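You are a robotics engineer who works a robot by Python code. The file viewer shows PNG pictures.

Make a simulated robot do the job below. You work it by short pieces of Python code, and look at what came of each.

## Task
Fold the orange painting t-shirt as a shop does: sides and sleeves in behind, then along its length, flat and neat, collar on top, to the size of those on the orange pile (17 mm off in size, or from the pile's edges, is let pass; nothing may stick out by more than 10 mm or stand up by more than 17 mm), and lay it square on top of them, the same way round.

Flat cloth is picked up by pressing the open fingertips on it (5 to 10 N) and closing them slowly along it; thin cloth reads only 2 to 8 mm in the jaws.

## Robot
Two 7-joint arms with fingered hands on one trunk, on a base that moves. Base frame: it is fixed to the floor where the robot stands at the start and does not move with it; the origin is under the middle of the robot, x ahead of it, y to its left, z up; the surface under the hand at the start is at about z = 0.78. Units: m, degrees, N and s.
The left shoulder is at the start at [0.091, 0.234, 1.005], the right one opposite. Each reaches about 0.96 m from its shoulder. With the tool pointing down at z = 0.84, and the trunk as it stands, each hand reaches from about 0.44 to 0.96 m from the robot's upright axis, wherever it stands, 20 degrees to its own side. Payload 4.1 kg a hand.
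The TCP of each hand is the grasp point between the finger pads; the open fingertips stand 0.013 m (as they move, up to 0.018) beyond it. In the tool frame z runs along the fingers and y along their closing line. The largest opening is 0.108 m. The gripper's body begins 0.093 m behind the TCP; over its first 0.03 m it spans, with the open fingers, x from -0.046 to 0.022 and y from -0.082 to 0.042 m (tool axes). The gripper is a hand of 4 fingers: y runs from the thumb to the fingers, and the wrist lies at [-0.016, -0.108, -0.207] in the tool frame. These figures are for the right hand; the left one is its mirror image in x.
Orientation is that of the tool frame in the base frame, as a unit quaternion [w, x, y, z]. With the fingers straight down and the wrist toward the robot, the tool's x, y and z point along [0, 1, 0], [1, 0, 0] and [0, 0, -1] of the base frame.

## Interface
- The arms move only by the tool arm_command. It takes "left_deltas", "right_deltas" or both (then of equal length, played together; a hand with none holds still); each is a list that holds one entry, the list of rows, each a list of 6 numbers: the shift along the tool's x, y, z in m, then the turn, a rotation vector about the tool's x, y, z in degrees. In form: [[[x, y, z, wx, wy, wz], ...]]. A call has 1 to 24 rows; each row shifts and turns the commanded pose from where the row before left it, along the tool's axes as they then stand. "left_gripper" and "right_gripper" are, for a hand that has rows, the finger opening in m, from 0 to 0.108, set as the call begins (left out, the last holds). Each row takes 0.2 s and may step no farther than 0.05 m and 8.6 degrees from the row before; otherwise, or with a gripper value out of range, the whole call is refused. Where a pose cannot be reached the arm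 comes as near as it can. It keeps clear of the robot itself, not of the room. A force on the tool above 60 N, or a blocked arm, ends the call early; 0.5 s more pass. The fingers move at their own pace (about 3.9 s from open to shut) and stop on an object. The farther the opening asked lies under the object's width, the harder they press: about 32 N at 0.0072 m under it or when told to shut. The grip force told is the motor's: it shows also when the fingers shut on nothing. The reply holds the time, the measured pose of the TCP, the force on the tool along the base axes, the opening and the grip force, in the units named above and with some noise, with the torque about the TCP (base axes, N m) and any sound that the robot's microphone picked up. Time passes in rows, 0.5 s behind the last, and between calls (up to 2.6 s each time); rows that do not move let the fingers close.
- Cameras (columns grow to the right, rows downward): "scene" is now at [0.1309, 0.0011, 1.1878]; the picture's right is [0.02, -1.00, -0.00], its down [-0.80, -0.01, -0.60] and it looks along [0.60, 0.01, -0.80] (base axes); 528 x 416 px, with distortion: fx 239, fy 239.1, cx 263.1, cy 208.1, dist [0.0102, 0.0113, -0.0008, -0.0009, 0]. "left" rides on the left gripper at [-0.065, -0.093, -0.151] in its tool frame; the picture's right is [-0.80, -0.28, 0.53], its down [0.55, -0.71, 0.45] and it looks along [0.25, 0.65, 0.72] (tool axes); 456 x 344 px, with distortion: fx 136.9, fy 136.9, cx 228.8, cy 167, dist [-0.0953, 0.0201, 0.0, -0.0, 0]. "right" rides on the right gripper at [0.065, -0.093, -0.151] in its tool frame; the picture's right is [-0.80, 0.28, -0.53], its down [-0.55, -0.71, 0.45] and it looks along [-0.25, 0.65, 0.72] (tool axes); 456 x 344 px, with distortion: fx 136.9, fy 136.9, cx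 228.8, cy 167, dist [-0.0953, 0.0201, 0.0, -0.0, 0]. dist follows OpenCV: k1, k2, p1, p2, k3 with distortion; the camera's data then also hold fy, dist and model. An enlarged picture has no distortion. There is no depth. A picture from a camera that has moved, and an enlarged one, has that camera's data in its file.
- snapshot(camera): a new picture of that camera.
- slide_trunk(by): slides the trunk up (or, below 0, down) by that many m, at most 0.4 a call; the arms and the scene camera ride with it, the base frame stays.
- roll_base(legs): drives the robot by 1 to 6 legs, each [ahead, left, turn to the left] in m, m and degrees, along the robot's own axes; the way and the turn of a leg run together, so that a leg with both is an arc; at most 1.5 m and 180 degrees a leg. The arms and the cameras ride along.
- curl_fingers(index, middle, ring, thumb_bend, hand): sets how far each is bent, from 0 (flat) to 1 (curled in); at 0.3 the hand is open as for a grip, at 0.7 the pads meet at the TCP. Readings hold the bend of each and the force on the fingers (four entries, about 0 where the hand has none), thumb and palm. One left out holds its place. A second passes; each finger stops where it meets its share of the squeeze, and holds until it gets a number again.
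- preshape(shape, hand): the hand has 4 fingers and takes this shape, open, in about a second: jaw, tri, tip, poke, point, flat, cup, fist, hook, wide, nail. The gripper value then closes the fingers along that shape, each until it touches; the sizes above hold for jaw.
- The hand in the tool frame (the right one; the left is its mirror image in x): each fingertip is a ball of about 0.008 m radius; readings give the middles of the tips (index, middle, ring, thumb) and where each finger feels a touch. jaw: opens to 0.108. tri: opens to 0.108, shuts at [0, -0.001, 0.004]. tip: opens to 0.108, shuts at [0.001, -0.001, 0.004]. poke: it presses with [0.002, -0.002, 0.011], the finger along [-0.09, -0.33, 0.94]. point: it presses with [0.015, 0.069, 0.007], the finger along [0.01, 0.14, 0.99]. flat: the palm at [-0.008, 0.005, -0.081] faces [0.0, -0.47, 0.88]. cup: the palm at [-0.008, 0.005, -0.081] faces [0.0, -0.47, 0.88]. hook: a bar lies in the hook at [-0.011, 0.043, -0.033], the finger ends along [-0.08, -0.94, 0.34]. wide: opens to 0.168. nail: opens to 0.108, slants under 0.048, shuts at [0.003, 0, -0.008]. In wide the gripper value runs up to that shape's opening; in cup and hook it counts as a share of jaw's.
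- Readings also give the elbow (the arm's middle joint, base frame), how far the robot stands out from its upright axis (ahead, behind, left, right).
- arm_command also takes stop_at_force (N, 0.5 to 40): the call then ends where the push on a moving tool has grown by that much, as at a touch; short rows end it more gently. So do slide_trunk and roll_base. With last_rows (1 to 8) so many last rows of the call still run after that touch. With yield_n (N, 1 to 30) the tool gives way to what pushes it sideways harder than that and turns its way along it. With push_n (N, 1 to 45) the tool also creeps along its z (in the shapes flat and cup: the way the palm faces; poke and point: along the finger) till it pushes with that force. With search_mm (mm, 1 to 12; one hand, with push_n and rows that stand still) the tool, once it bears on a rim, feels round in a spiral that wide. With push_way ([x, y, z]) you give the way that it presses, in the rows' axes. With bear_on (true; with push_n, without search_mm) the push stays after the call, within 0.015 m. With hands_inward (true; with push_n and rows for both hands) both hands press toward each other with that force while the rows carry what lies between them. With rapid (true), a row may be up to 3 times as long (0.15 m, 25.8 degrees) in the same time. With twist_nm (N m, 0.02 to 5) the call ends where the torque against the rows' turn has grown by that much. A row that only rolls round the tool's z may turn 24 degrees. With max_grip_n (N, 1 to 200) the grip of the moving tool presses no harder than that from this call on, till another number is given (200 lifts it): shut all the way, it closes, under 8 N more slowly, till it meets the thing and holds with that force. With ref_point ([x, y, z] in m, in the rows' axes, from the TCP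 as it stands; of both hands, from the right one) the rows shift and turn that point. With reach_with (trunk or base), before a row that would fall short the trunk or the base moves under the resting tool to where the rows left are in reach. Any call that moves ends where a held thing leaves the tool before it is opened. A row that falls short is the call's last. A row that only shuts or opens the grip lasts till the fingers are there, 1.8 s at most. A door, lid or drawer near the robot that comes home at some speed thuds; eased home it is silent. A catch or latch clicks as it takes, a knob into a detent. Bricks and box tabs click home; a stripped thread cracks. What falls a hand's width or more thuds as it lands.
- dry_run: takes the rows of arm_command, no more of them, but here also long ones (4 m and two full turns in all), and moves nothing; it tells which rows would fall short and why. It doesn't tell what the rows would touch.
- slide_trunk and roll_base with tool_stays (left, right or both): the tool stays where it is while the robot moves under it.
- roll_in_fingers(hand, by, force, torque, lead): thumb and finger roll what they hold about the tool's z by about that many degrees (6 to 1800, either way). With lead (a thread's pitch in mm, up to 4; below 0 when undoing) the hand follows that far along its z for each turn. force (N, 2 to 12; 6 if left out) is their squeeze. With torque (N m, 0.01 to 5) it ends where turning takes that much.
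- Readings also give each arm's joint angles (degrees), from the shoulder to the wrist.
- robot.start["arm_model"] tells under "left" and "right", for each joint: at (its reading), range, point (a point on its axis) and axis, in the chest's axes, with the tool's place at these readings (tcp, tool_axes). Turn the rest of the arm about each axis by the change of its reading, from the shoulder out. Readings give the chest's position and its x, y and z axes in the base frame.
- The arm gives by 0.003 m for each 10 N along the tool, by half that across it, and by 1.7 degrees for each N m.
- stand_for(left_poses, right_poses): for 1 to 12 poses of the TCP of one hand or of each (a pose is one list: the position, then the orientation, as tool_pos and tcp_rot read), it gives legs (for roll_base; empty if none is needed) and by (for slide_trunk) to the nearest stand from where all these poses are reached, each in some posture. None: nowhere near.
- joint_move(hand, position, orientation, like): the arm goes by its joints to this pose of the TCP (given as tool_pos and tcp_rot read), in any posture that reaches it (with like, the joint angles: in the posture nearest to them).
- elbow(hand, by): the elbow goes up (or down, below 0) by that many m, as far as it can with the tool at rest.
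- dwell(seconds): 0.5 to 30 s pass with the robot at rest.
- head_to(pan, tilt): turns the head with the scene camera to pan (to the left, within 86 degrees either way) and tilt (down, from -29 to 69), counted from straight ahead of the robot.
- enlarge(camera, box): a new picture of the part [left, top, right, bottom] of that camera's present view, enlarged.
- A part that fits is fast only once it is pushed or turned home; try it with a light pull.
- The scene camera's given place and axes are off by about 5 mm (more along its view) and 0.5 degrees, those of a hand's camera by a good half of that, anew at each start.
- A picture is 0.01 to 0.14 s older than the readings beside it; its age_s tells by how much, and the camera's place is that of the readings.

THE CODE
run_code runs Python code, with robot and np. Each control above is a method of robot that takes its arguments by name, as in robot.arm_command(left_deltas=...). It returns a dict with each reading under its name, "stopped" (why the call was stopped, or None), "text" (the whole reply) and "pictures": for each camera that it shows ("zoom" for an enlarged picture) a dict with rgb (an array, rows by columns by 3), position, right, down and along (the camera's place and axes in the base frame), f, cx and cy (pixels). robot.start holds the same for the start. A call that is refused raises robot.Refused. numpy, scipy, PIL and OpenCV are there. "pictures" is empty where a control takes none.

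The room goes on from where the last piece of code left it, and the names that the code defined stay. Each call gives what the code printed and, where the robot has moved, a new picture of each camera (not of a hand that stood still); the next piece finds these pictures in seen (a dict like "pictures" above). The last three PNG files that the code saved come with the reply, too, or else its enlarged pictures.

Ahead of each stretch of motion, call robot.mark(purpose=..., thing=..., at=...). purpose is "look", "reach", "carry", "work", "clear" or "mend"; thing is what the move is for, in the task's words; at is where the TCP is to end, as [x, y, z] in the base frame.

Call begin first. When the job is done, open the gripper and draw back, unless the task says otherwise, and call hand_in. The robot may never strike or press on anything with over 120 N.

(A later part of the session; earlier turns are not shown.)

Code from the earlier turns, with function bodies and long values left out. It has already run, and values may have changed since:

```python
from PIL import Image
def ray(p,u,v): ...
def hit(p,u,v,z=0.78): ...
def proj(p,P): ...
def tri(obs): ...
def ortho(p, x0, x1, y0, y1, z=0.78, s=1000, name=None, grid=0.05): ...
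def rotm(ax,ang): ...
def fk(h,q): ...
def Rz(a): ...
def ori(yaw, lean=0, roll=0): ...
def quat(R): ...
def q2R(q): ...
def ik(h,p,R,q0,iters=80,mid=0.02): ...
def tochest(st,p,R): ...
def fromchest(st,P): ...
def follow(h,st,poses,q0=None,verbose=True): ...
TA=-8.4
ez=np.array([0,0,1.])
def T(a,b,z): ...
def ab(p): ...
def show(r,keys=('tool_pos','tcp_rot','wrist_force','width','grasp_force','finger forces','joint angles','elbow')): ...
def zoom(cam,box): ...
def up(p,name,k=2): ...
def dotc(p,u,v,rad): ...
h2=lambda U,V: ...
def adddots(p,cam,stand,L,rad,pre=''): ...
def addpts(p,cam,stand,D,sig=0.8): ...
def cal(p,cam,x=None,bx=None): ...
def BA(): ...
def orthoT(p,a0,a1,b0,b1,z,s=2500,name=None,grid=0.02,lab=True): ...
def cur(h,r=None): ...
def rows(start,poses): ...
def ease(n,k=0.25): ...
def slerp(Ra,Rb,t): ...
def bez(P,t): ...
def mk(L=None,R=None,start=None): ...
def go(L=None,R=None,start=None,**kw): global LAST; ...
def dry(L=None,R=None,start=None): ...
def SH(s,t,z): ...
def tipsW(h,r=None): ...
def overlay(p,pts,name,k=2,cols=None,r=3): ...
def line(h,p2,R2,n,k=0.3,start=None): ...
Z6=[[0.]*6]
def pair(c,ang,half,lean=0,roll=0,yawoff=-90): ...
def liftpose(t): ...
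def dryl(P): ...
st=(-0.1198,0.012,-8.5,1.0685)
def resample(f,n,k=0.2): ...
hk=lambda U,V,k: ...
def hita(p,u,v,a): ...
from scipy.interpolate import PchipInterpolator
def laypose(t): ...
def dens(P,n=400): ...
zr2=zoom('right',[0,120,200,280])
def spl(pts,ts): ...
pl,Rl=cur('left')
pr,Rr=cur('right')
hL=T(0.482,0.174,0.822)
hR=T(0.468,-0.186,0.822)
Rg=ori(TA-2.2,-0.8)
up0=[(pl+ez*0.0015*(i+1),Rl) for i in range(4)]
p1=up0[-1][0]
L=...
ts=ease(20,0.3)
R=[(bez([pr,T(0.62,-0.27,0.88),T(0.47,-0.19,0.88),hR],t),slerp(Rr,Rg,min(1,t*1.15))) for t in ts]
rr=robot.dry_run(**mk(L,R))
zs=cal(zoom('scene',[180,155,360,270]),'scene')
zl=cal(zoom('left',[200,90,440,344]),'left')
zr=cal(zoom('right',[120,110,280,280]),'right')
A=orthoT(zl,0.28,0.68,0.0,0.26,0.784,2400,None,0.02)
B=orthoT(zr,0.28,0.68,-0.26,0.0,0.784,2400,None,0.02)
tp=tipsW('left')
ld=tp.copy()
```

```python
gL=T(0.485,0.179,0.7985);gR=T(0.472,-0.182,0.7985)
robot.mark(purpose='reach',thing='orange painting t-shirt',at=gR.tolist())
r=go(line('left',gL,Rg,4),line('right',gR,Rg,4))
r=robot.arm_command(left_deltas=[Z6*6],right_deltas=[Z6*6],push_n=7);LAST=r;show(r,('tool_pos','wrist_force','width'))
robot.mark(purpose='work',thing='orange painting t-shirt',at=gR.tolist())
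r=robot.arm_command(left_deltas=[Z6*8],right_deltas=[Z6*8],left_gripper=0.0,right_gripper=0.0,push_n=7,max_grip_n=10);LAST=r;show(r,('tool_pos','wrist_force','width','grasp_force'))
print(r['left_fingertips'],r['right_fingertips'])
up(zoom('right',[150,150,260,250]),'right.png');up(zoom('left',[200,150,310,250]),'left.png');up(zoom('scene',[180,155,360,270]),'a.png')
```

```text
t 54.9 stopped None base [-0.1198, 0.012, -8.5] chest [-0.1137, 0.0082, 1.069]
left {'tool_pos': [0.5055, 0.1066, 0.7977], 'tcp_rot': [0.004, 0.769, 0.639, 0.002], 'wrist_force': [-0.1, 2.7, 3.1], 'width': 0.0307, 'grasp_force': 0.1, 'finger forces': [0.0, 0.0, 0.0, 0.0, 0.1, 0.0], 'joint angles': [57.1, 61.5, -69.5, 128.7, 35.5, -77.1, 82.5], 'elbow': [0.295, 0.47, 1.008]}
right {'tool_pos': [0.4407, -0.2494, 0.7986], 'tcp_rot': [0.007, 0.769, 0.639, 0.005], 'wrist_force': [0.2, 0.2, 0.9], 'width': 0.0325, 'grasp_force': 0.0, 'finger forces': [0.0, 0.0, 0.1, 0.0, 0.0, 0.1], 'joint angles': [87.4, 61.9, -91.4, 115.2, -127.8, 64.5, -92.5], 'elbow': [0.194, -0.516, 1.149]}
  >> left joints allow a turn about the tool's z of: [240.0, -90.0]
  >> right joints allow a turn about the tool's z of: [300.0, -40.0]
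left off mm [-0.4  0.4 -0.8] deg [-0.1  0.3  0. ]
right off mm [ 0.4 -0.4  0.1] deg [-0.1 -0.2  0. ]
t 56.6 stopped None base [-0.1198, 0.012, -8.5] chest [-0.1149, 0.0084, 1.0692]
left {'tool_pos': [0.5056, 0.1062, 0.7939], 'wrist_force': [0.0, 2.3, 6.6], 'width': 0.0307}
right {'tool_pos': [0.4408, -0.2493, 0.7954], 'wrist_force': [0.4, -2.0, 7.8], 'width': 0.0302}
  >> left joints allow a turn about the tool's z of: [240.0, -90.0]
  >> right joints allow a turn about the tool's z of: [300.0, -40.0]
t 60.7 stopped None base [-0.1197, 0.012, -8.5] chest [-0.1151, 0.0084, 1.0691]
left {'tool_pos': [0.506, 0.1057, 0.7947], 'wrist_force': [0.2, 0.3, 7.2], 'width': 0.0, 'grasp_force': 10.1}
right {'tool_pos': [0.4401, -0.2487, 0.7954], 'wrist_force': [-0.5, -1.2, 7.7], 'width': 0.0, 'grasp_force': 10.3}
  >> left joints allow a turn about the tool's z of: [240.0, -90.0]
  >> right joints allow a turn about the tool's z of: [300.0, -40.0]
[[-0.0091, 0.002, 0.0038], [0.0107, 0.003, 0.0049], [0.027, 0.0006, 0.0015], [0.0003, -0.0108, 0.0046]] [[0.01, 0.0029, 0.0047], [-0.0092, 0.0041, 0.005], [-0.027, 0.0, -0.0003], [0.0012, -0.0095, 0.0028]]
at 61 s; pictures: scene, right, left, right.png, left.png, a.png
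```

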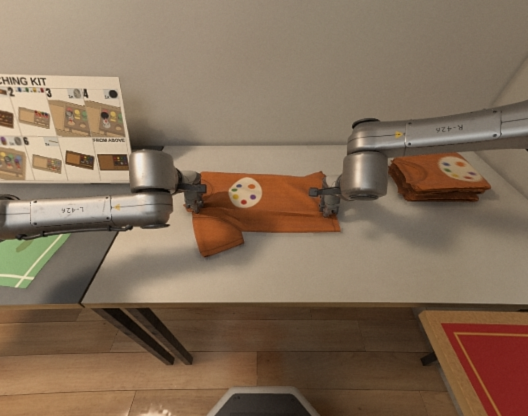

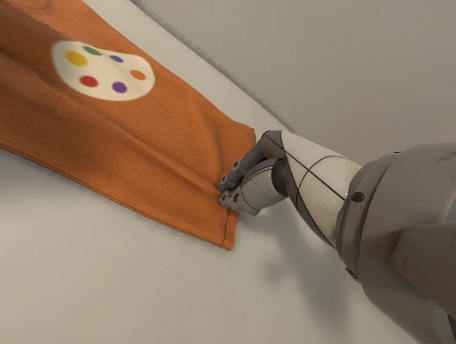

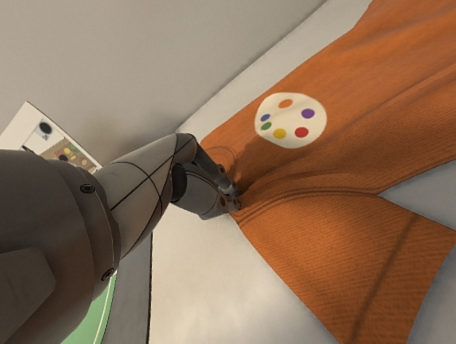

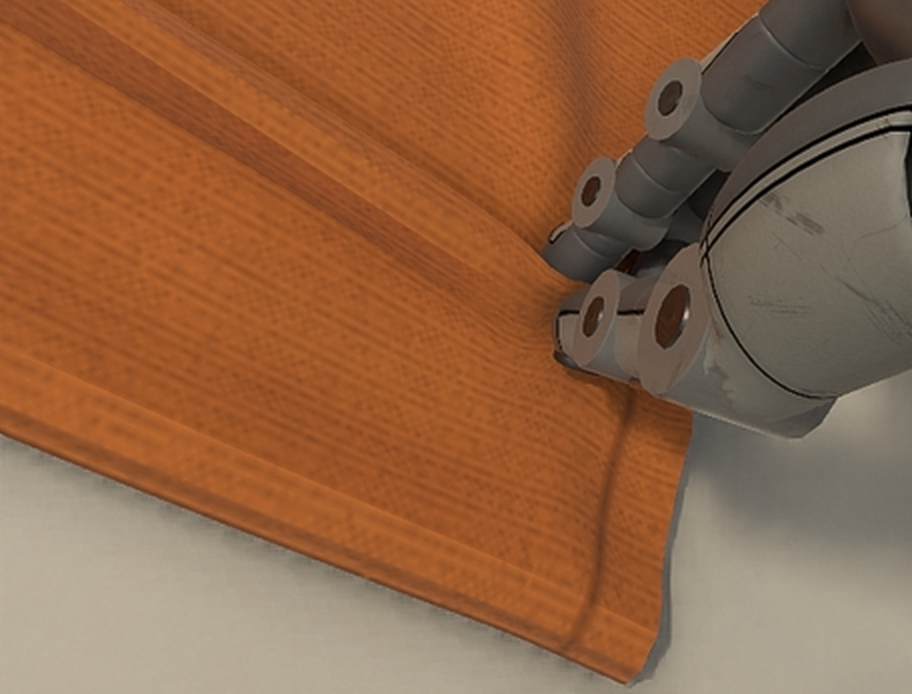

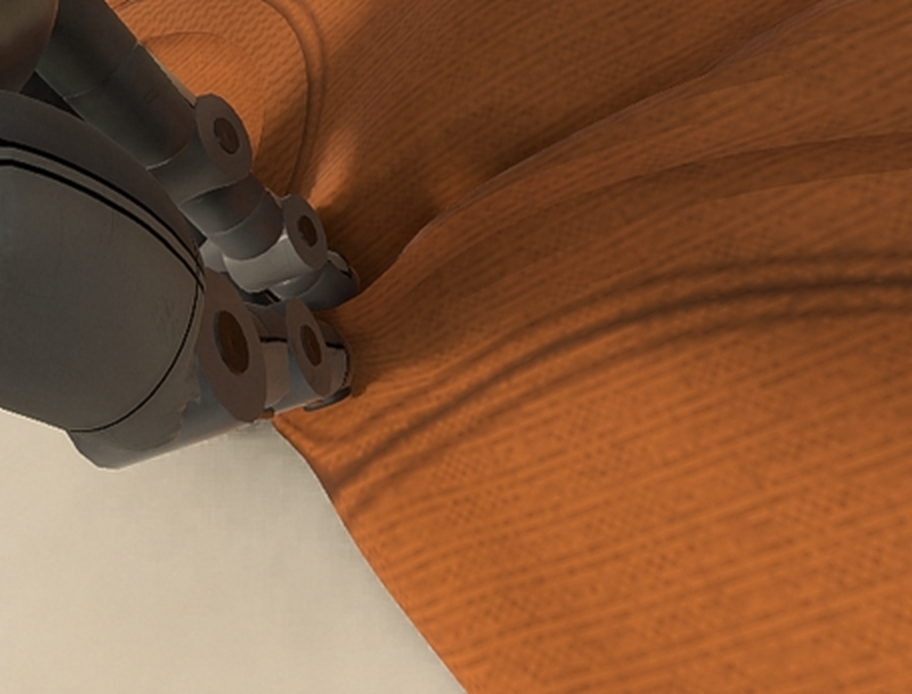

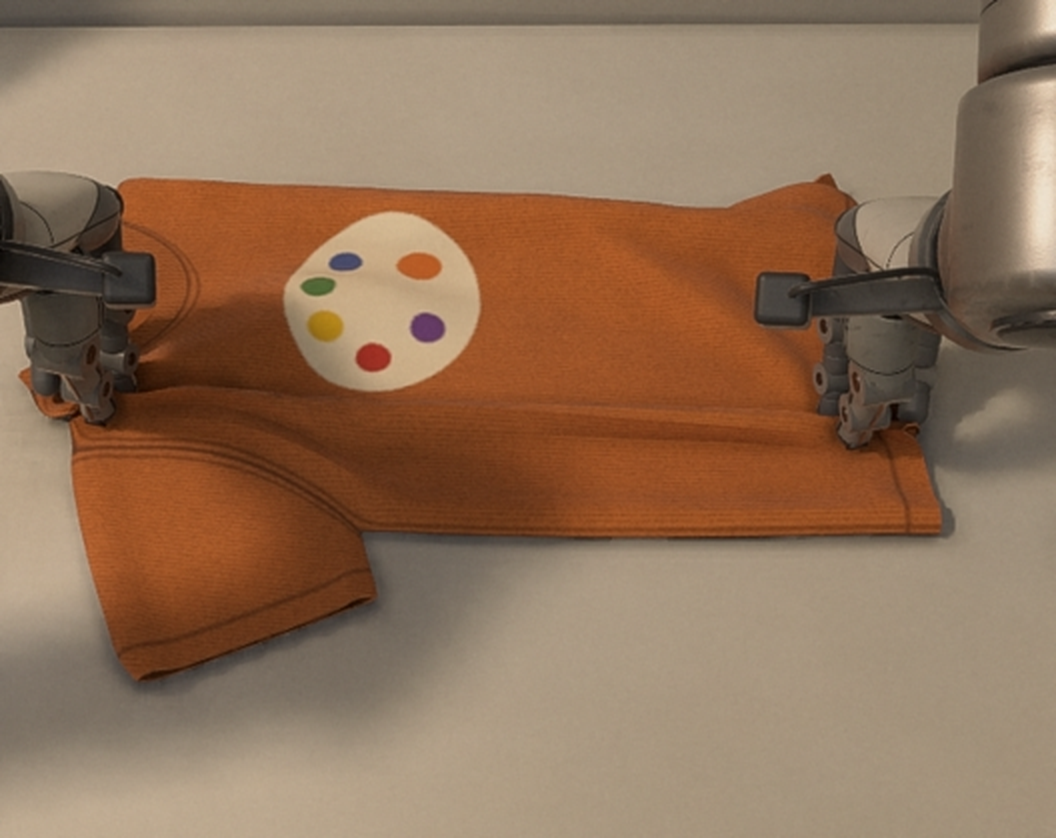

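```python
pl,Rl=cur('left');pr,Rr=cur('right');HALF=np.linalg.norm((pl-pr)[:2])/2;C0=(pl+pr)/2;A0=np.degrees(np.arctan2(*(pl-pr)[1::-1]));print(HALF,ab(C0),A0)
BC=-0.01
def lift2(t):
    c=bez([C0,C0+ez*0.06,T(0.60,BC,1.0),T(0.765,BC,1.145)],t)
    return pair(c,A0+(TA+90-A0)*t,HALF,lean=-20*t)
kt=[0,0.07,0.55,0.8,1]
fa=PchipInterpolator(kt,[0.765,0.748,0.58,0.482,0.395]);fz=PchipInterpolator(kt,[1.145,1.115,0.942,0.85,0.803])
def lay2(t): return pair(T(float(fa(t)),BC,float(fz(t))),TA+90,HALF,lean=-20-0*t)
dryl([lift2(t) for t in np.linspace(0,1,11)[1:]]+[lay2(t) for t in np.linspace(0,1,13)[1:]])
for i,h in enumerate(('left','right')): follow(h,st,[lift2(t)[i] for t in(0.3,0.6,1)]+[lay2(t)[i] for t in(0.3,0.6,0.8,1)],np.array(LAST[h+'_joint angles']))
P=resample(lambda t:lift2(0.42*t),11,0.3);print(ab(P[-1][0][0]))
robot.mark(purpose='work',thing='orange painting t-shirt',at=P[-1][1][0].tolist())
r=go([p[0] for p in P],[p[1] for p in P])
print(r['left_fingertips'],r['right_fingertips'])
up(zoom('right',[120,130,280,290]),'right.png');up(zoom('left',[180,130,340,290]),'left.png');up(zoom('scene',[170,130,370,270]),'a.png')
```

```text
0.1802374614224246 [ 0.4784 -0.0016  0.7951] 79.46626733623187
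every row is in reach
left fingertips at the last pose, as now bent (base frame): [[0.418, 0.102, 0.797], [0.422, 0.12, 0.796], [0.421, 0.138, 0.799], [0.407, 0.113, 0.792]]
right fingertips at the last pose, as now bent (base frame): [[0.369, -0.237, 0.795], [0.367, -0.256, 0.797], [0.36, -0.273, 0.799], [0.356, -0.244, 0.793]]
l [0.53 0.1  0.87] err 0.000 [ 64.  62. -67. 128.  39. -79.  82.] elb [0.31 0.46 1.04] wr [0.41 0.14 1.07]
l [0.61 0.08 0.98] err 0.000 [ 77.  61. -66. 116.  46. -76.  76.] elb [0.33 0.43 1.1 ] wr [0.47 0.12 1.16]
l [0.78 0.06 1.14] err 0.000 [ 92.  43. -60.  70.  52. -68.  50.] elb [0.38 0.3  1.16] wr [0.61 0.1  1.31]
l [0.69 0.07 1.03] err 0.000 [ 78.  54. -62. 102.  41. -72.  69.] elb [0.35 0.4  1.1 ] wr [0.52 0.11 1.19]
l [0.58 0.09 0.92] err 0.000 [ 61.  58. -61. 125.  25. -81.  81.] elb [0.31 0.45 1.02] wr [0.41 0.13 1.08]
l [0.5  0.1  0.85] err 0.000 [ 43.  54. -56. 135.  10. -88.  79.] elb [0.27 0.46 0.92] wr [0.33 0.14 1.01]
l [0.42 0.11 0.8 ] err 0.011 [ 19.  37. -45. 142.  -9. -95.  59.] elb [0.16 0.42 0.78] wr [0.25 0.15 0.96]
r [ 0.47 -0.26  0.87] err 0.000 [  91.   65.  -86.  113. -124.   65. -100.] elb [ 0.18 -0.52  1.17] wr [ 0.34 -0.25  1.07]
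r [ 0.56 -0.27  0.98] err 0.000 [  99.   64.  -86.   98. -116.   60. -113.] elb [ 0.18 -0.5   1.22] wr [ 0.4  -0.26  1.16]
r [ 0.73 -0.3   1.14] err 0.000 [ 106.   47.  -84.   47.  -97.   52. -151.] elb [ 0.25 -0.4   1.24] wr [ 0.55 -0.29  1.31]
r [ 0.64 -0.29  1.03] err 0.000 [ 102.   60.  -88.   83. -116.   52. -120.] elb [ 0.2  -0.48  1.23] wr [ 0.46 -0.28  1.19]
r [ 0.53 -0.27  0.92] err 0.000 [  91.   66.  -83.  112. -136.   63.  -98.] elb [ 0.17 -0.52  1.18] wr [ 0.35 -0.26  1.08]
r [ 0.45 -0.26  0.85] err 0.000 [  79.   67.  -78.  128. -148.   74.  -89.] elb [ 0.16 -0.54  1.12] wr [ 0.27 -0.25  1.01]
r [ 0.36 -0.25  0.8 ] err 0.002 [  68.   66.  -76.  142. -159.   86.  -83.] elb [ 0.15 -0.55  1.07] wr [ 0.19 -0.24  0.96]
[0.5409 0.1754 0.9093]
t 63.4 stopped None base [-0.1198, 0.012, -8.5] chest [-0.1135, 0.0082, 1.0684]
left {'tool_pos': [0.5601, 0.0954, 0.9066], 'tcp_rot': [0.055, 0.763, 0.642, 0.047], 'wrist_force': [-1.4, 0.0, -1.8], 'width': 0.0, 'grasp_force': 9.5, 'finger forces': [0.0, 0.1, 0.0, 0.0, 0.0, 0.1], 'joint angles': [66.3, 62.2, -63.9, 125.5, 41.0, -79.0, 79.2], 'elbow': [0.313, 0.456, 1.056]}
right {'tool_pos': [0.501, -0.2603, 0.9057], 'tcp_rot': [0.055, 0.761, 0.644, 0.047], 'wrist_force': [1.2, -0.3, -1.2], 'width': 0.0, 'grasp_force': 10.3, 'finger forces': [0.0, 0.0, 0.0, 0.1, 0.0, 0.1], 'joint angles': [94.8, 65.1, -87.0, 109.3, -121.6, 63.4, -102.6], 'elbow': [0.179, -0.516, 1.193]}
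  >> left joints allow a turn about the tool's z of: [240.0, -90.0]
  >> right joints allow a turn about the tool's z of: [310.0, -40.0]
left off mm [-0.6  0.9 -2.7] deg [ 0.1  0.1 -0.2]
right off mm [ 0.7  0.6 -3.6] deg [0.1 0.1 0.1]
[[-0.0091, 0.0002, 0.0041], [0.0102, 0.0013, 0.0044], [0.027, 0.0006, 0.0015], [0.0003, -0.0108, 0.0046]] [[0.01, 0.0047, 0.0051], [-0.0092, 0.0041, 0.005], [-0.027, 0.0, -0.0003], [0.0018, -0.0074, 0.0024]]
at 64 s; pictures: scene, right, left, right.png, left.png, a.png
```

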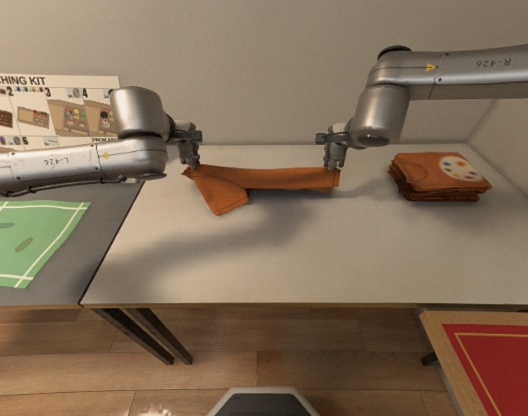

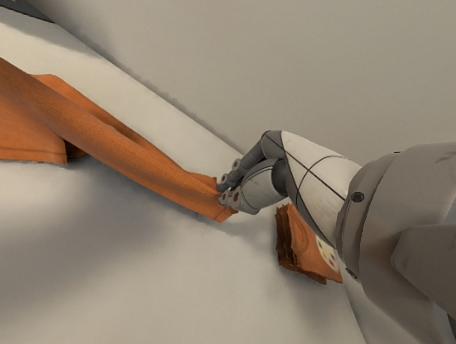

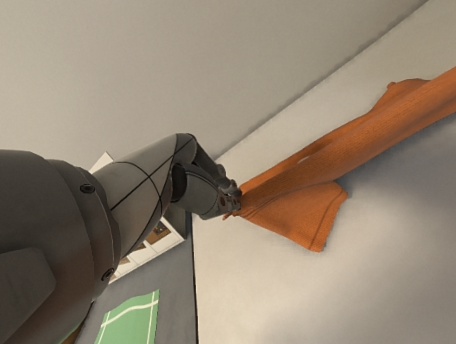

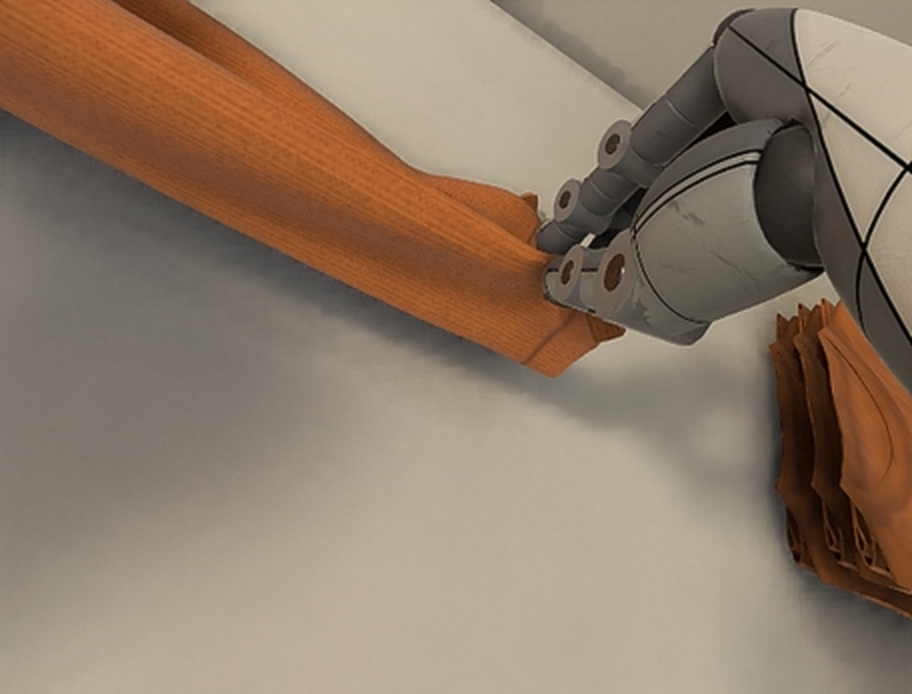

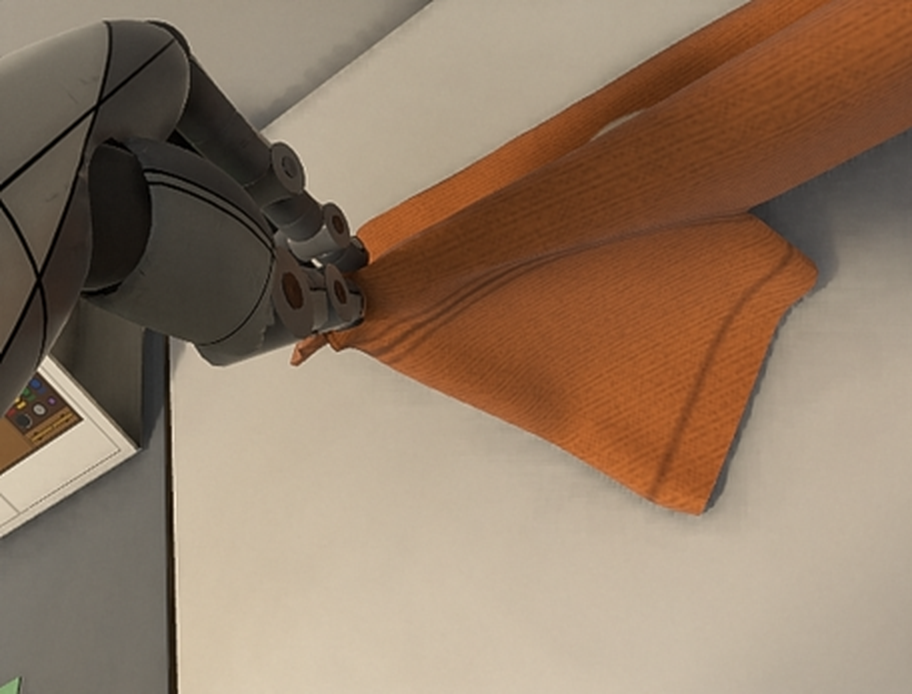

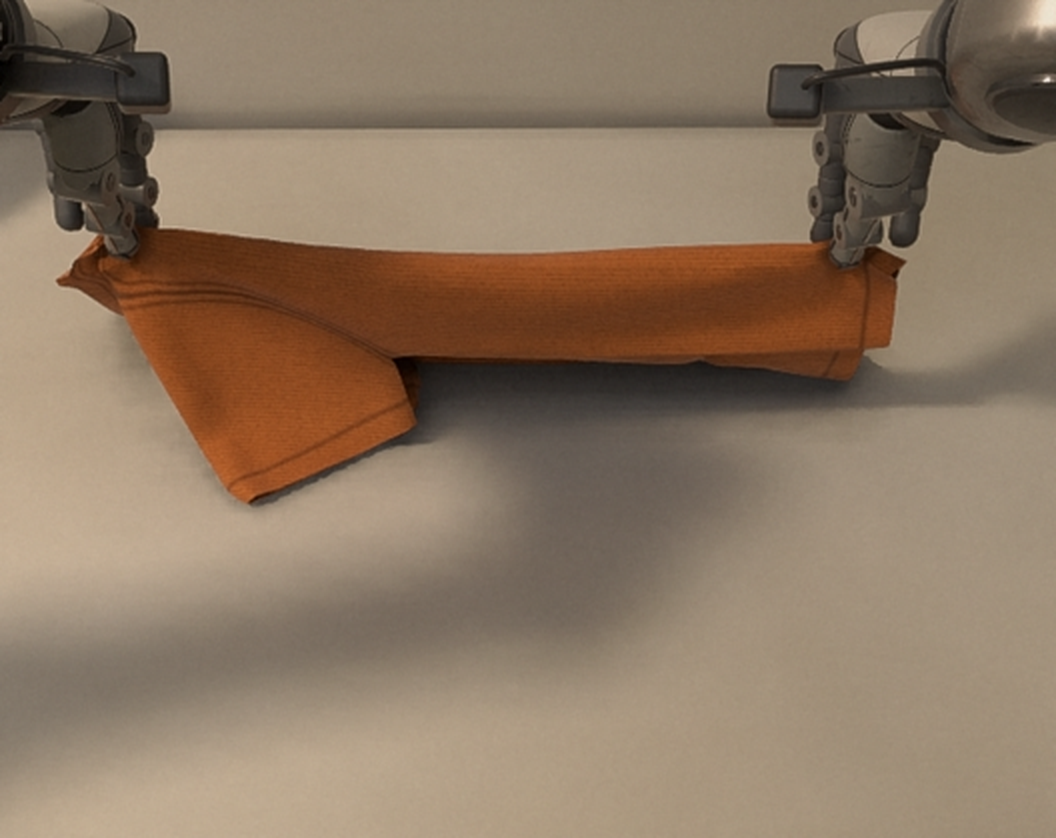

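```python
robot.mark(purpose='work',thing='orange painting t-shirt',at=T(0.765,-0.19,1.145).tolist())
r=robot.slide_trunk(by=0.06);LAST=r
pl,Rl=cur('left');pr,Rr=cur('right');H0=np.linalg.norm((pl-pr)[:2])/2;C1=(pl+pr)/2;A1=np.degrees(np.arctan2(*(pl-pr)[1::-1]));print(H0,ab(C1),A1)
HALF=0.1813
def lift3(t):
    c=bez([C1,T(0.60,BC,1.09),T(0.765,BC,1.15)],t)
    return pair(c,A1+(TA+90-A1)*t,H0+(HALF-H0)*t,lean=-8.4-11.6*t)
P=resample(lift3,16,0.3)
r=go([p[0] for p in P],[p[1] for p in P])
print(r['left_fingertips'],r['right_fingertips'])
```

```text
0.18026350157477802 [ 0.5377 -0.0044  0.9656] 80.51677645974584
t 68.9 stopped None base [-0.1198, 0.012, -8.5] chest [-0.1119, 0.0078, 1.1296]
left {'tool_pos': [0.7805, 0.0571, 1.1518], 'tcp_rot': [0.132, 0.745, 0.643, 0.116], 'wrist_force': [-3.2, 1.0, -2.2], 'width': 0.0, 'grasp_force': 10.1, 'finger forces': [0.0, 0.1, 0.1, 0.1, 0.0, 0.1], 'joint angles': [87.5, 45.8, -62.5, 77.2, 48.0, -65.4, 55.4], 'elbow': [0.375, 0.325, 1.196]}
right {'tool_pos': [0.728, -0.3004, 1.1507], 'tcp_rot': [0.133, 0.744, 0.644, 0.113], 'wrist_force': [1.2, 0.7, -1.4], 'width': 0.0, 'grasp_force': 9.8, 'finger forces': [0.0, 0.0, 0.0, 0.1, 0.0, 0.1], 'joint angles': [101.4, 49.1, -80.4, 55.7, -105.9, 51.0, -143.2], 'elbow': [0.247, -0.427, 1.276]}
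  >> left joints allow a turn about the tool's z of: [70.0, -70.0]
  >> right joints allow a turn about the tool's z of: [70.0, -10.0]
left off mm [-1.3 -0.6  1.8] deg [ 0.1 -0.3  0. ]
right off mm [-0.8  0.6  0.7] deg [-0.2 -0.1  0.1]
[[-0.0091, 0.0002, 0.0041], [0.0102, 0.0013, 0.0044], [0.027, 0.0006, 0.0015], [0.0003, -0.0108, 0.0046]] [[0.01, 0.0047, 0.0051], [-0.0092, 0.0041, 0.005], [-0.027, 0.0, -0.0003], [0.0018, -0.0074, 0.0024]]
at 69 s; pictures: scene, right, left
```

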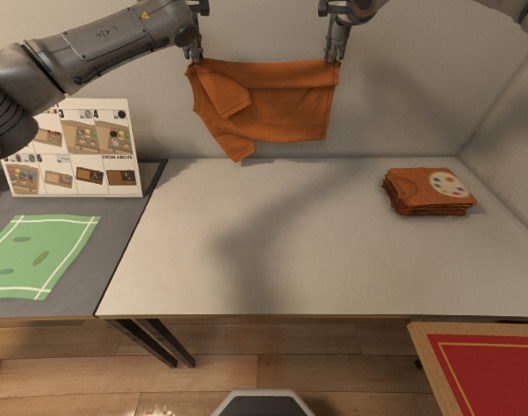

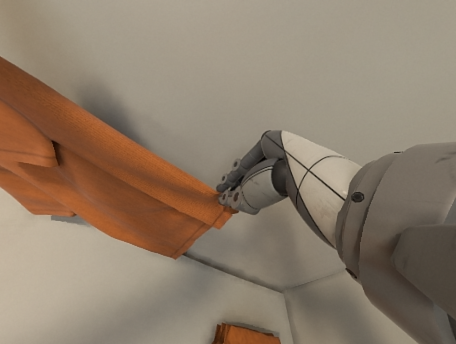

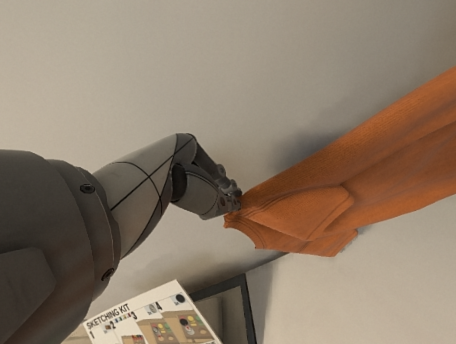

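```python
S7=dict(seen)
zs=cal(zoom('scene',[175,45,355,175]),'scene');up(zs,'a.png')
zl=cal(zoom('left',[210,150,400,280]),'left');up(zl,'left.png')
zr=cal(zoom('right',[0,100,250,280]),'right');up(zr,'right.png')
```

```text
at 70 s; pictures: a.png, left.png, right.png
```

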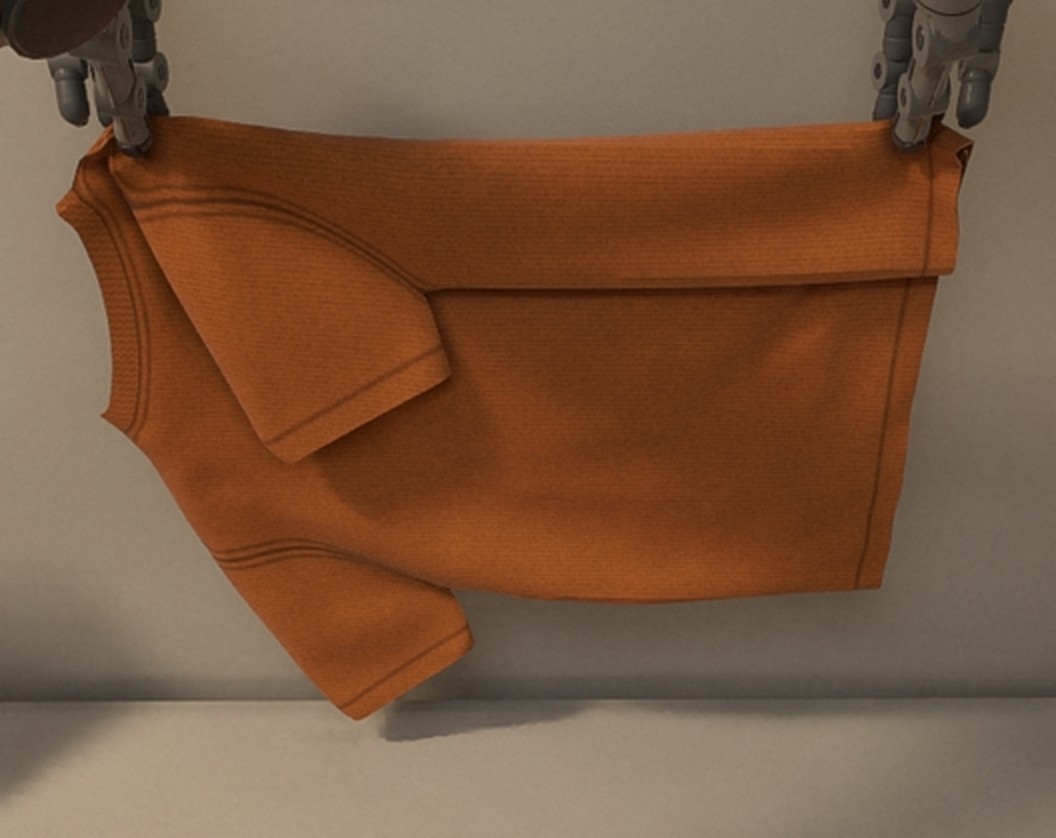

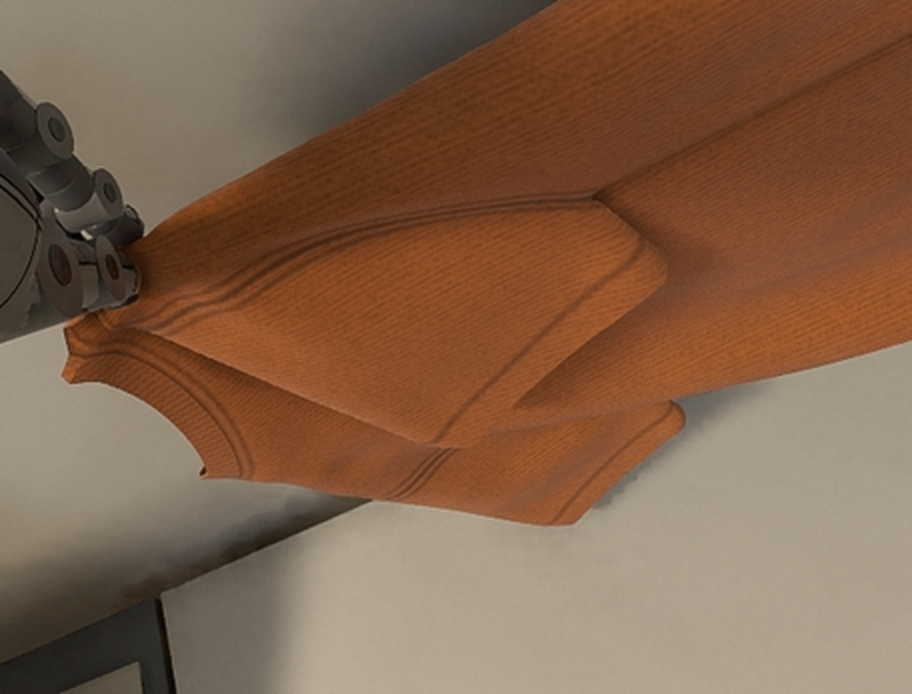

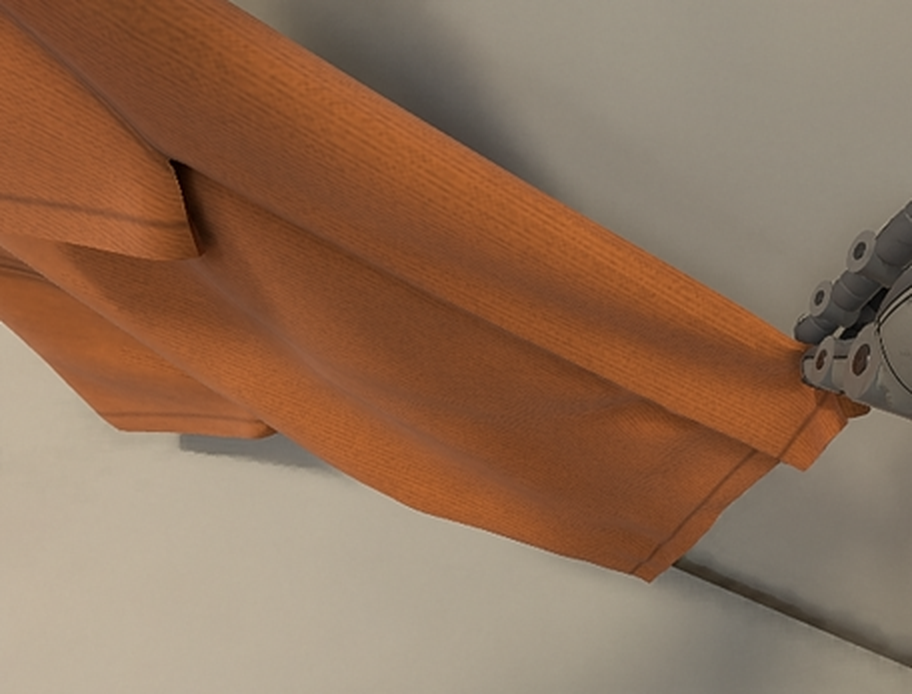

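```python
def t3(*o):
    X,e=tri([(p,*h2(u_,v_)) for p,u_,v_ in o]);return ab(X),np.round(np.array(e)*1000,1)
print('tip',t3((zs,358,720),(zl,573,523),(zr,122,431)))
print('slo',t3((zs,473,645),(zl,686,420),(zr,274,432)))
print('hem',t3((zs,881,587),(zr,650,581)))
print('mid',t3((zs,620,602),(zr,425,513)))
print('flap hem',t3((zs,953,273),(zr,806,470)))
print('flap pit',t3((zs,427,292),(zl,596,198),(zr,172,160)))
print('flap slo',t3((zs,451,376),(zr,201,254)))
print('flap tip',t3((zs,292,463),(zl,478,444)))
print('col',t3((zs,101,415),(zl,201,477)),t3((zs,56,208),(zl,63,378)))
print(ab(cur('left')[0]),ab(cur('right')[0]))
```

```text
tip (array([0.7705, 0.0968, 0.8034]), array([1.9, 1.3, 0.7]))
slo (array([0.7778, 0.0235, 0.8543]), array([0.4, 2.1, 1.9]))
hem (array([ 0.7649, -0.2195,  0.902 ]), array([0.5, 0.5]))
mid (array([ 0.7579, -0.0728,  0.8943]), array([7.7, 7.7]))
flap hem (array([ 0.7618, -0.2241,  1.0786]), array([2., 2.]))
flap pit (array([0.7557, 0.0395, 1.0716]), array([0.5, 1.2, 0.8]))
flap slo (array([0.7548, 0.0294, 1.0313]), array([0.8, 0.8]))
flap tip (array([0.7419, 0.1131, 0.9905]), array([2., 2.]))
col (array([0.7663, 0.2192, 1.0055]), array([0.1, 0.1])) (array([0.7601, 0.2165, 1.1097]), array([0.1, 0.1]))
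[0.7638 0.1705 1.1518] [ 0.7641 -0.1908  1.1507]
at 70 s; pictures: none, as the robot has not moved
```

```python
kt=[0,0.055,0.53,0.77,1]
fa=PchipInterpolator(kt,[0.764,0.745,0.567,0.472,0.366]);fz=PchipInterpolator(kt,[1.151,1.127,0.945,0.857,0.803])
def lay2(t): return pair(T(float(fa(t)),BC,float(fz(t))),TA+90,0.1807+0.0013*min(1,4*t),lean=-20+5*t)
P=resample(lay2,24,0.15)
rr=robot.dry_run(**mk([p[0] for p in P],[p[1] for p in P]));print(rr['text'])
st=(-0.1198,0.012,-8.5,1.129)
for i,h in enumerate(('left','right')): follow(h,st,[lay2(t)[i] for t in(0.2,0.4,0.6,0.8,0.9,1)],np.array(LAST[h+'_joint angles']))
```

```text
every row is in reach
left fingertips at the last pose, as now bent (base frame): [[0.388, 0.107, 0.799], [0.392, 0.126, 0.798], [0.392, 0.143, 0.803], [0.378, 0.118, 0.796]]
right fingertips at the last pose, as now bent (base frame): [[0.341, -0.234, 0.799], [0.337, -0.252, 0.8], [0.33, -0.269, 0.803], [0.327, -0.241, 0.798]]
l [0.71 0.07 1.07] err 0.000 [ 76.  52. -62.  97.  40. -70.  67.] elb [0.36 0.38 1.14] wr [0.54 0.11 1.23]
l [0.64 0.08 0.99] err 0.000 [ 65.  55. -61. 114.  31. -75.  75.] elb [0.33 0.43 1.09] wr [0.47 0.12 1.16]
l [0.56 0.09 0.92] err 0.000 [ 51.  55. -59. 126.  19. -81.  79.] elb [0.3  0.45 1.02] wr [0.4  0.13 1.09]
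l [0.48 0.1  0.85] err 0.000 [ 33.  49. -54. 134.   5. -87.  74.] elb [0.23 0.46 0.92] wr [0.32 0.14 1.02]
l [0.43 0.11 0.82] err 0.000 [ 20.  41. -47. 137.  -4. -90.  64.] elb [0.17 0.44 0.85] wr [0.28 0.15 1.  ]
l [0.39 0.12 0.8 ] err 0.000 [  8.  31. -43. 141. -13. -91.  52.] elb [0.09 0.4  0.8 ] wr [0.23 0.16 0.98]
r [ 0.66 -0.29  1.07] err 0.000 [ 101.   57.  -89.   79. -115.   49. -122.] elb [ 0.21 -0.47  1.28] wr [ 0.48 -0.28  1.23]
r [ 0.58 -0.28  0.99] err 0.000 [  94.   62.  -86.   99. -128.   56. -106.] elb [ 0.19 -0.5   1.25] wr [ 0.41 -0.27  1.16]
r [ 0.51 -0.27  0.92] err 0.000 [  84.   65.  -82.  115. -141.   64.  -95.] elb [ 0.17 -0.53  1.2 ] wr [ 0.34 -0.26  1.09]
r [ 0.43 -0.26  0.85] err 0.000 [  71.   65.  -79.  128. -152.   74.  -88.] elb [ 0.16 -0.55  1.14] wr [ 0.26 -0.25  1.02]
r [ 0.38 -0.25  0.82] err 0.000 [  65.   64.  -77.  135. -158.   80.  -86.] elb [ 0.15 -0.55  1.11] wr [ 0.22 -0.24  1.  ]
r [ 0.33 -0.24  0.8 ] err 0.007 [  59.   63.  -76.  141. -162.   86.  -84.] elb [ 0.14 -0.55  1.08] wr [ 0.17 -0.24  0.98]
at 70 s; pictures: scene
```

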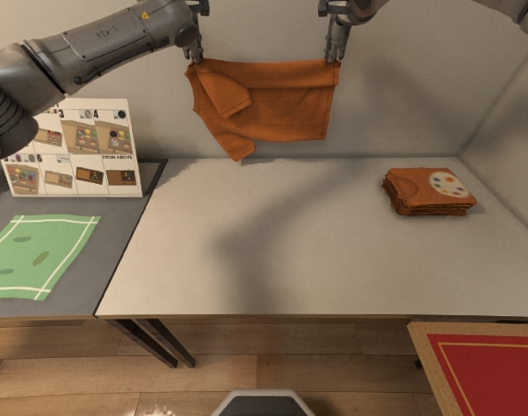

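```python
robot.mark(purpose='work',thing='orange painting t-shirt',at=P[-1][1][0].tolist())
r=go([p[0] for p in P],[p[1] for p in P])
print(r['left_fingertips'],r['right_fingertips'])
zs=cal(zoom('scene',[160,175,380,290]),'scene');up(zs,'a.png')
zl=cal(zoom('left',[190,30,456,240]),'left');up(zl,'left.png')
zr=cal(zoom('right',[0,30,266,240]),'right');up(zr,'right.png')
```

```text
t 75.5 stopped None base [-0.1198, 0.012, -8.5] chest [-0.1144, 0.0083, 1.1296]
left {'tool_pos': [0.3876, 0.1169, 0.8024], 'tcp_rot': [0.102, 0.749, 0.649, 0.086], 'wrist_force': [0.0, 0.0, 1.5], 'width': 0.0, 'grasp_force': 9.9, 'finger forces': [0.1, 0.0, 0.0, 0.0, 0.0, 0.1], 'joint angles': [36.8, 58.8, -79.7, 142.6, -8.4, -88.9, 94.8], 'elbow': [0.228, 0.494, 0.971]}
right {'tool_pos': [0.3341, -0.243, 0.8031], 'tcp_rot': [0.099, 0.75, 0.648, 0.083], 'wrist_force': [2.8, -0.3, 0.6], 'width': 0.0, 'grasp_force': 10.5, 'finger forces': [0.0, 0.0, 0.1, 0.0, 0.1, 0.1], 'joint angles': [73.0, 61.1, -93.0, 141.1, -163.0, 85.8, -72.3], 'elbow': [0.181, -0.534, 1.132]}
  >> left joints allow a turn about the tool's z of: [100.0, -30.0]
  >> right joints allow a turn about the tool's z of: [340.0, -120.0]
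left off mm [ 0.4  0.2 -0.6] deg [-0.3 -0.3  0.2]
right off mm [0.1 0.4 0.1] deg [-0.2  0.2  0. ]
[[-0.0091, 0.0002, 0.0041], [0.0102, 0.0013, 0.0044], [0.0269, 0.0014, -0.0003], [0.0003, -0.0108, 0.0046]] [[0.01, 0.0047, 0.0051], [-0.0101, 0.0044, 0.0036], [-0.027, 0.0, -0.0003], [0.0018, -0.0074, 0.0024]]
at 75 s; pictures: scene, right, left, a.png, left.png, right.png
```

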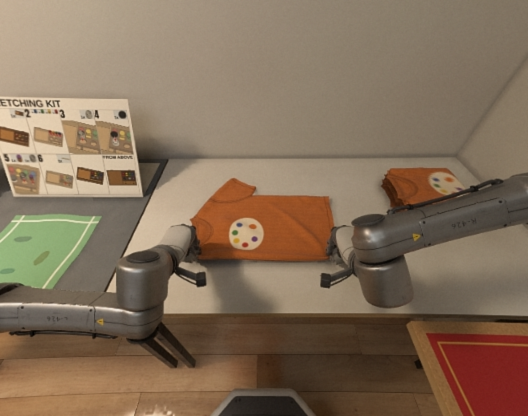

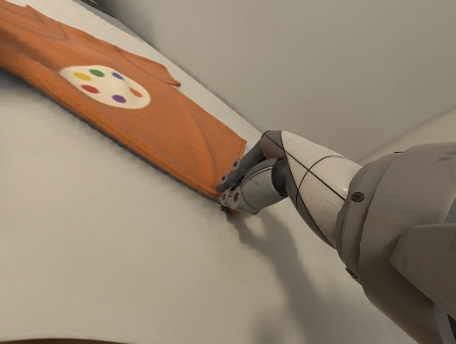

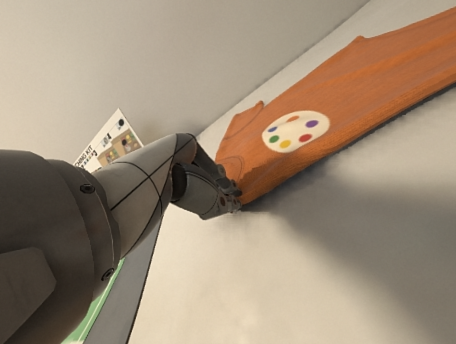

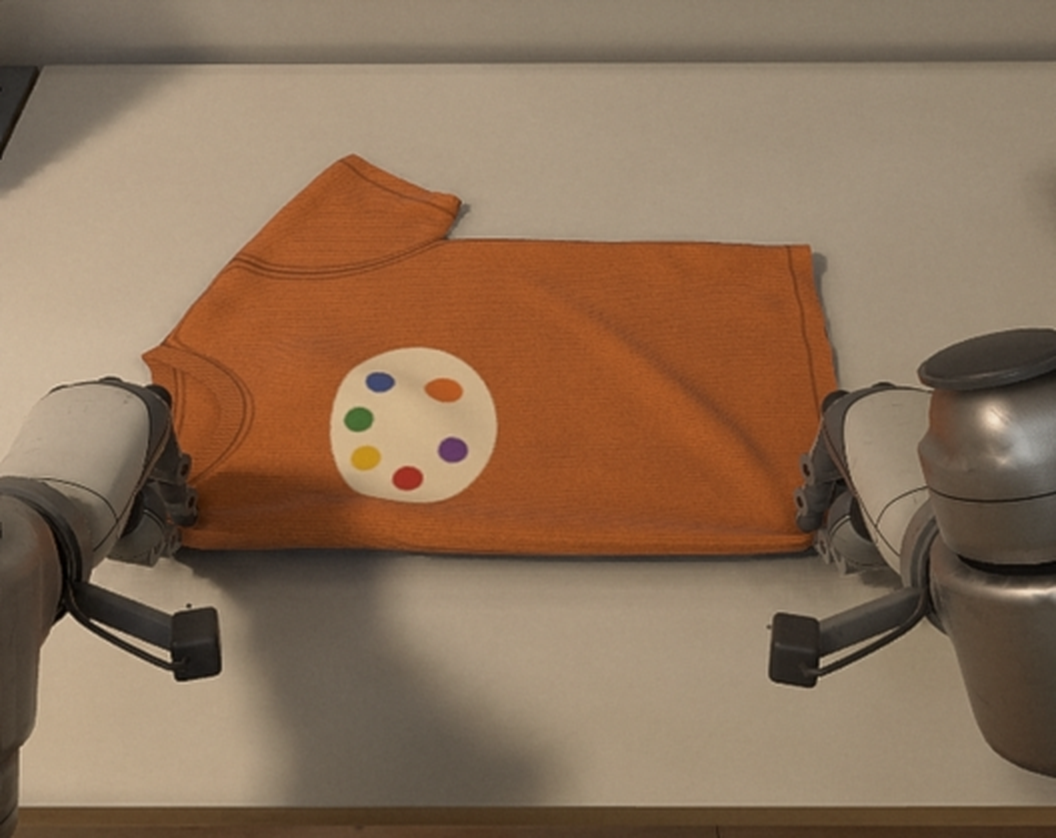

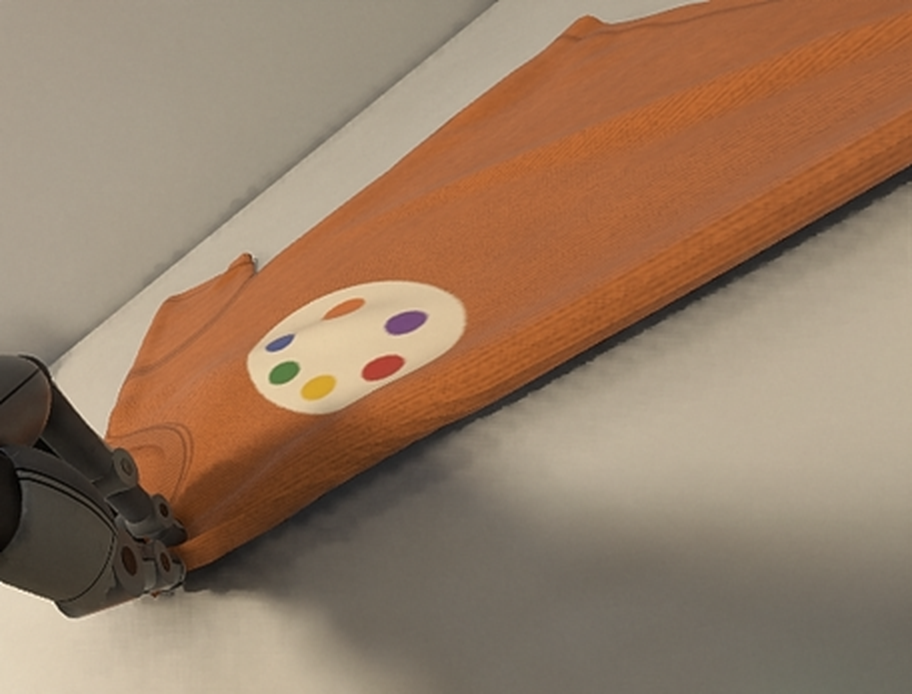

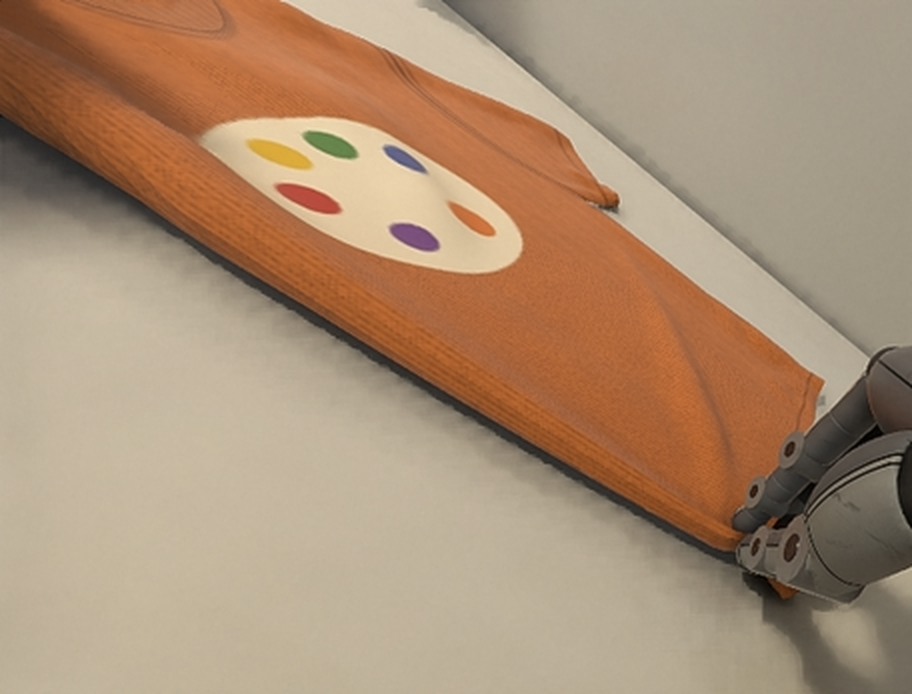

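```python
orthoT(zs,0.32,0.76,-0.28,0.26,0.784,2200,'a.png',grid=0.02)
for n,uv in dict(hemR=(808,245),pitR=(446,238),sRlo=(461,203),sRhi=(351,154),colR=(142,356),green=(358,419),orange=(443,390),red=(407,477)).items(): print(n,ab(hit(zs,*h2(*uv),0.784)))
print('orange',t3((zs,443,390),(zl,345,309),(zr,471,219)),'blue',t3((zs,380,382),(zl,279,342),(zr,405,158)),'green',t3((zs,358,419),(zl,284,373),(zr,331,145)),'red',t3((zs,407,477),(zl,382,368),(zr,308,198)),'purple',t3((zs,452,450),(zl,406,322),(zr,415,237)))
print('hemR',t3((zs,808,245),(zr,823,381)))
```

```text
hemR [ 0.6031 -0.224   0.784 ]
pitR [0.6098 0.0298 0.784 ]
sRlo [0.647  0.0203 0.784 ]
sRhi [0.703  0.1058 0.784 ]
colR [0.4993 0.2208 0.784 ]
green [0.4489 0.0775 0.784 ]
orange [0.4718 0.0265 0.784 ]
red [0.4064 0.045  0.784 ]
orange (array([0.4716, 0.0254, 0.785 ]), array([1.1, 1.7, 2.1])) blue (array([0.4749, 0.0652, 0.7898]), array([1.3, 1.1, 2.3])) green (array([0.4475, 0.0763, 0.7871]), array([1.1, 1.4, 2.3])) red (array([0.4046, 0.044 , 0.7871]), array([0.7, 1.6, 1.8])) purple (array([0.4254, 0.0182, 0.7861]), array([1.3, 1.3, 2.2]))
hemR (array([ 0.5898, -0.2197,  0.7966]), array([0.5, 0.5]))
at 75 s; pictures: a.png
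```

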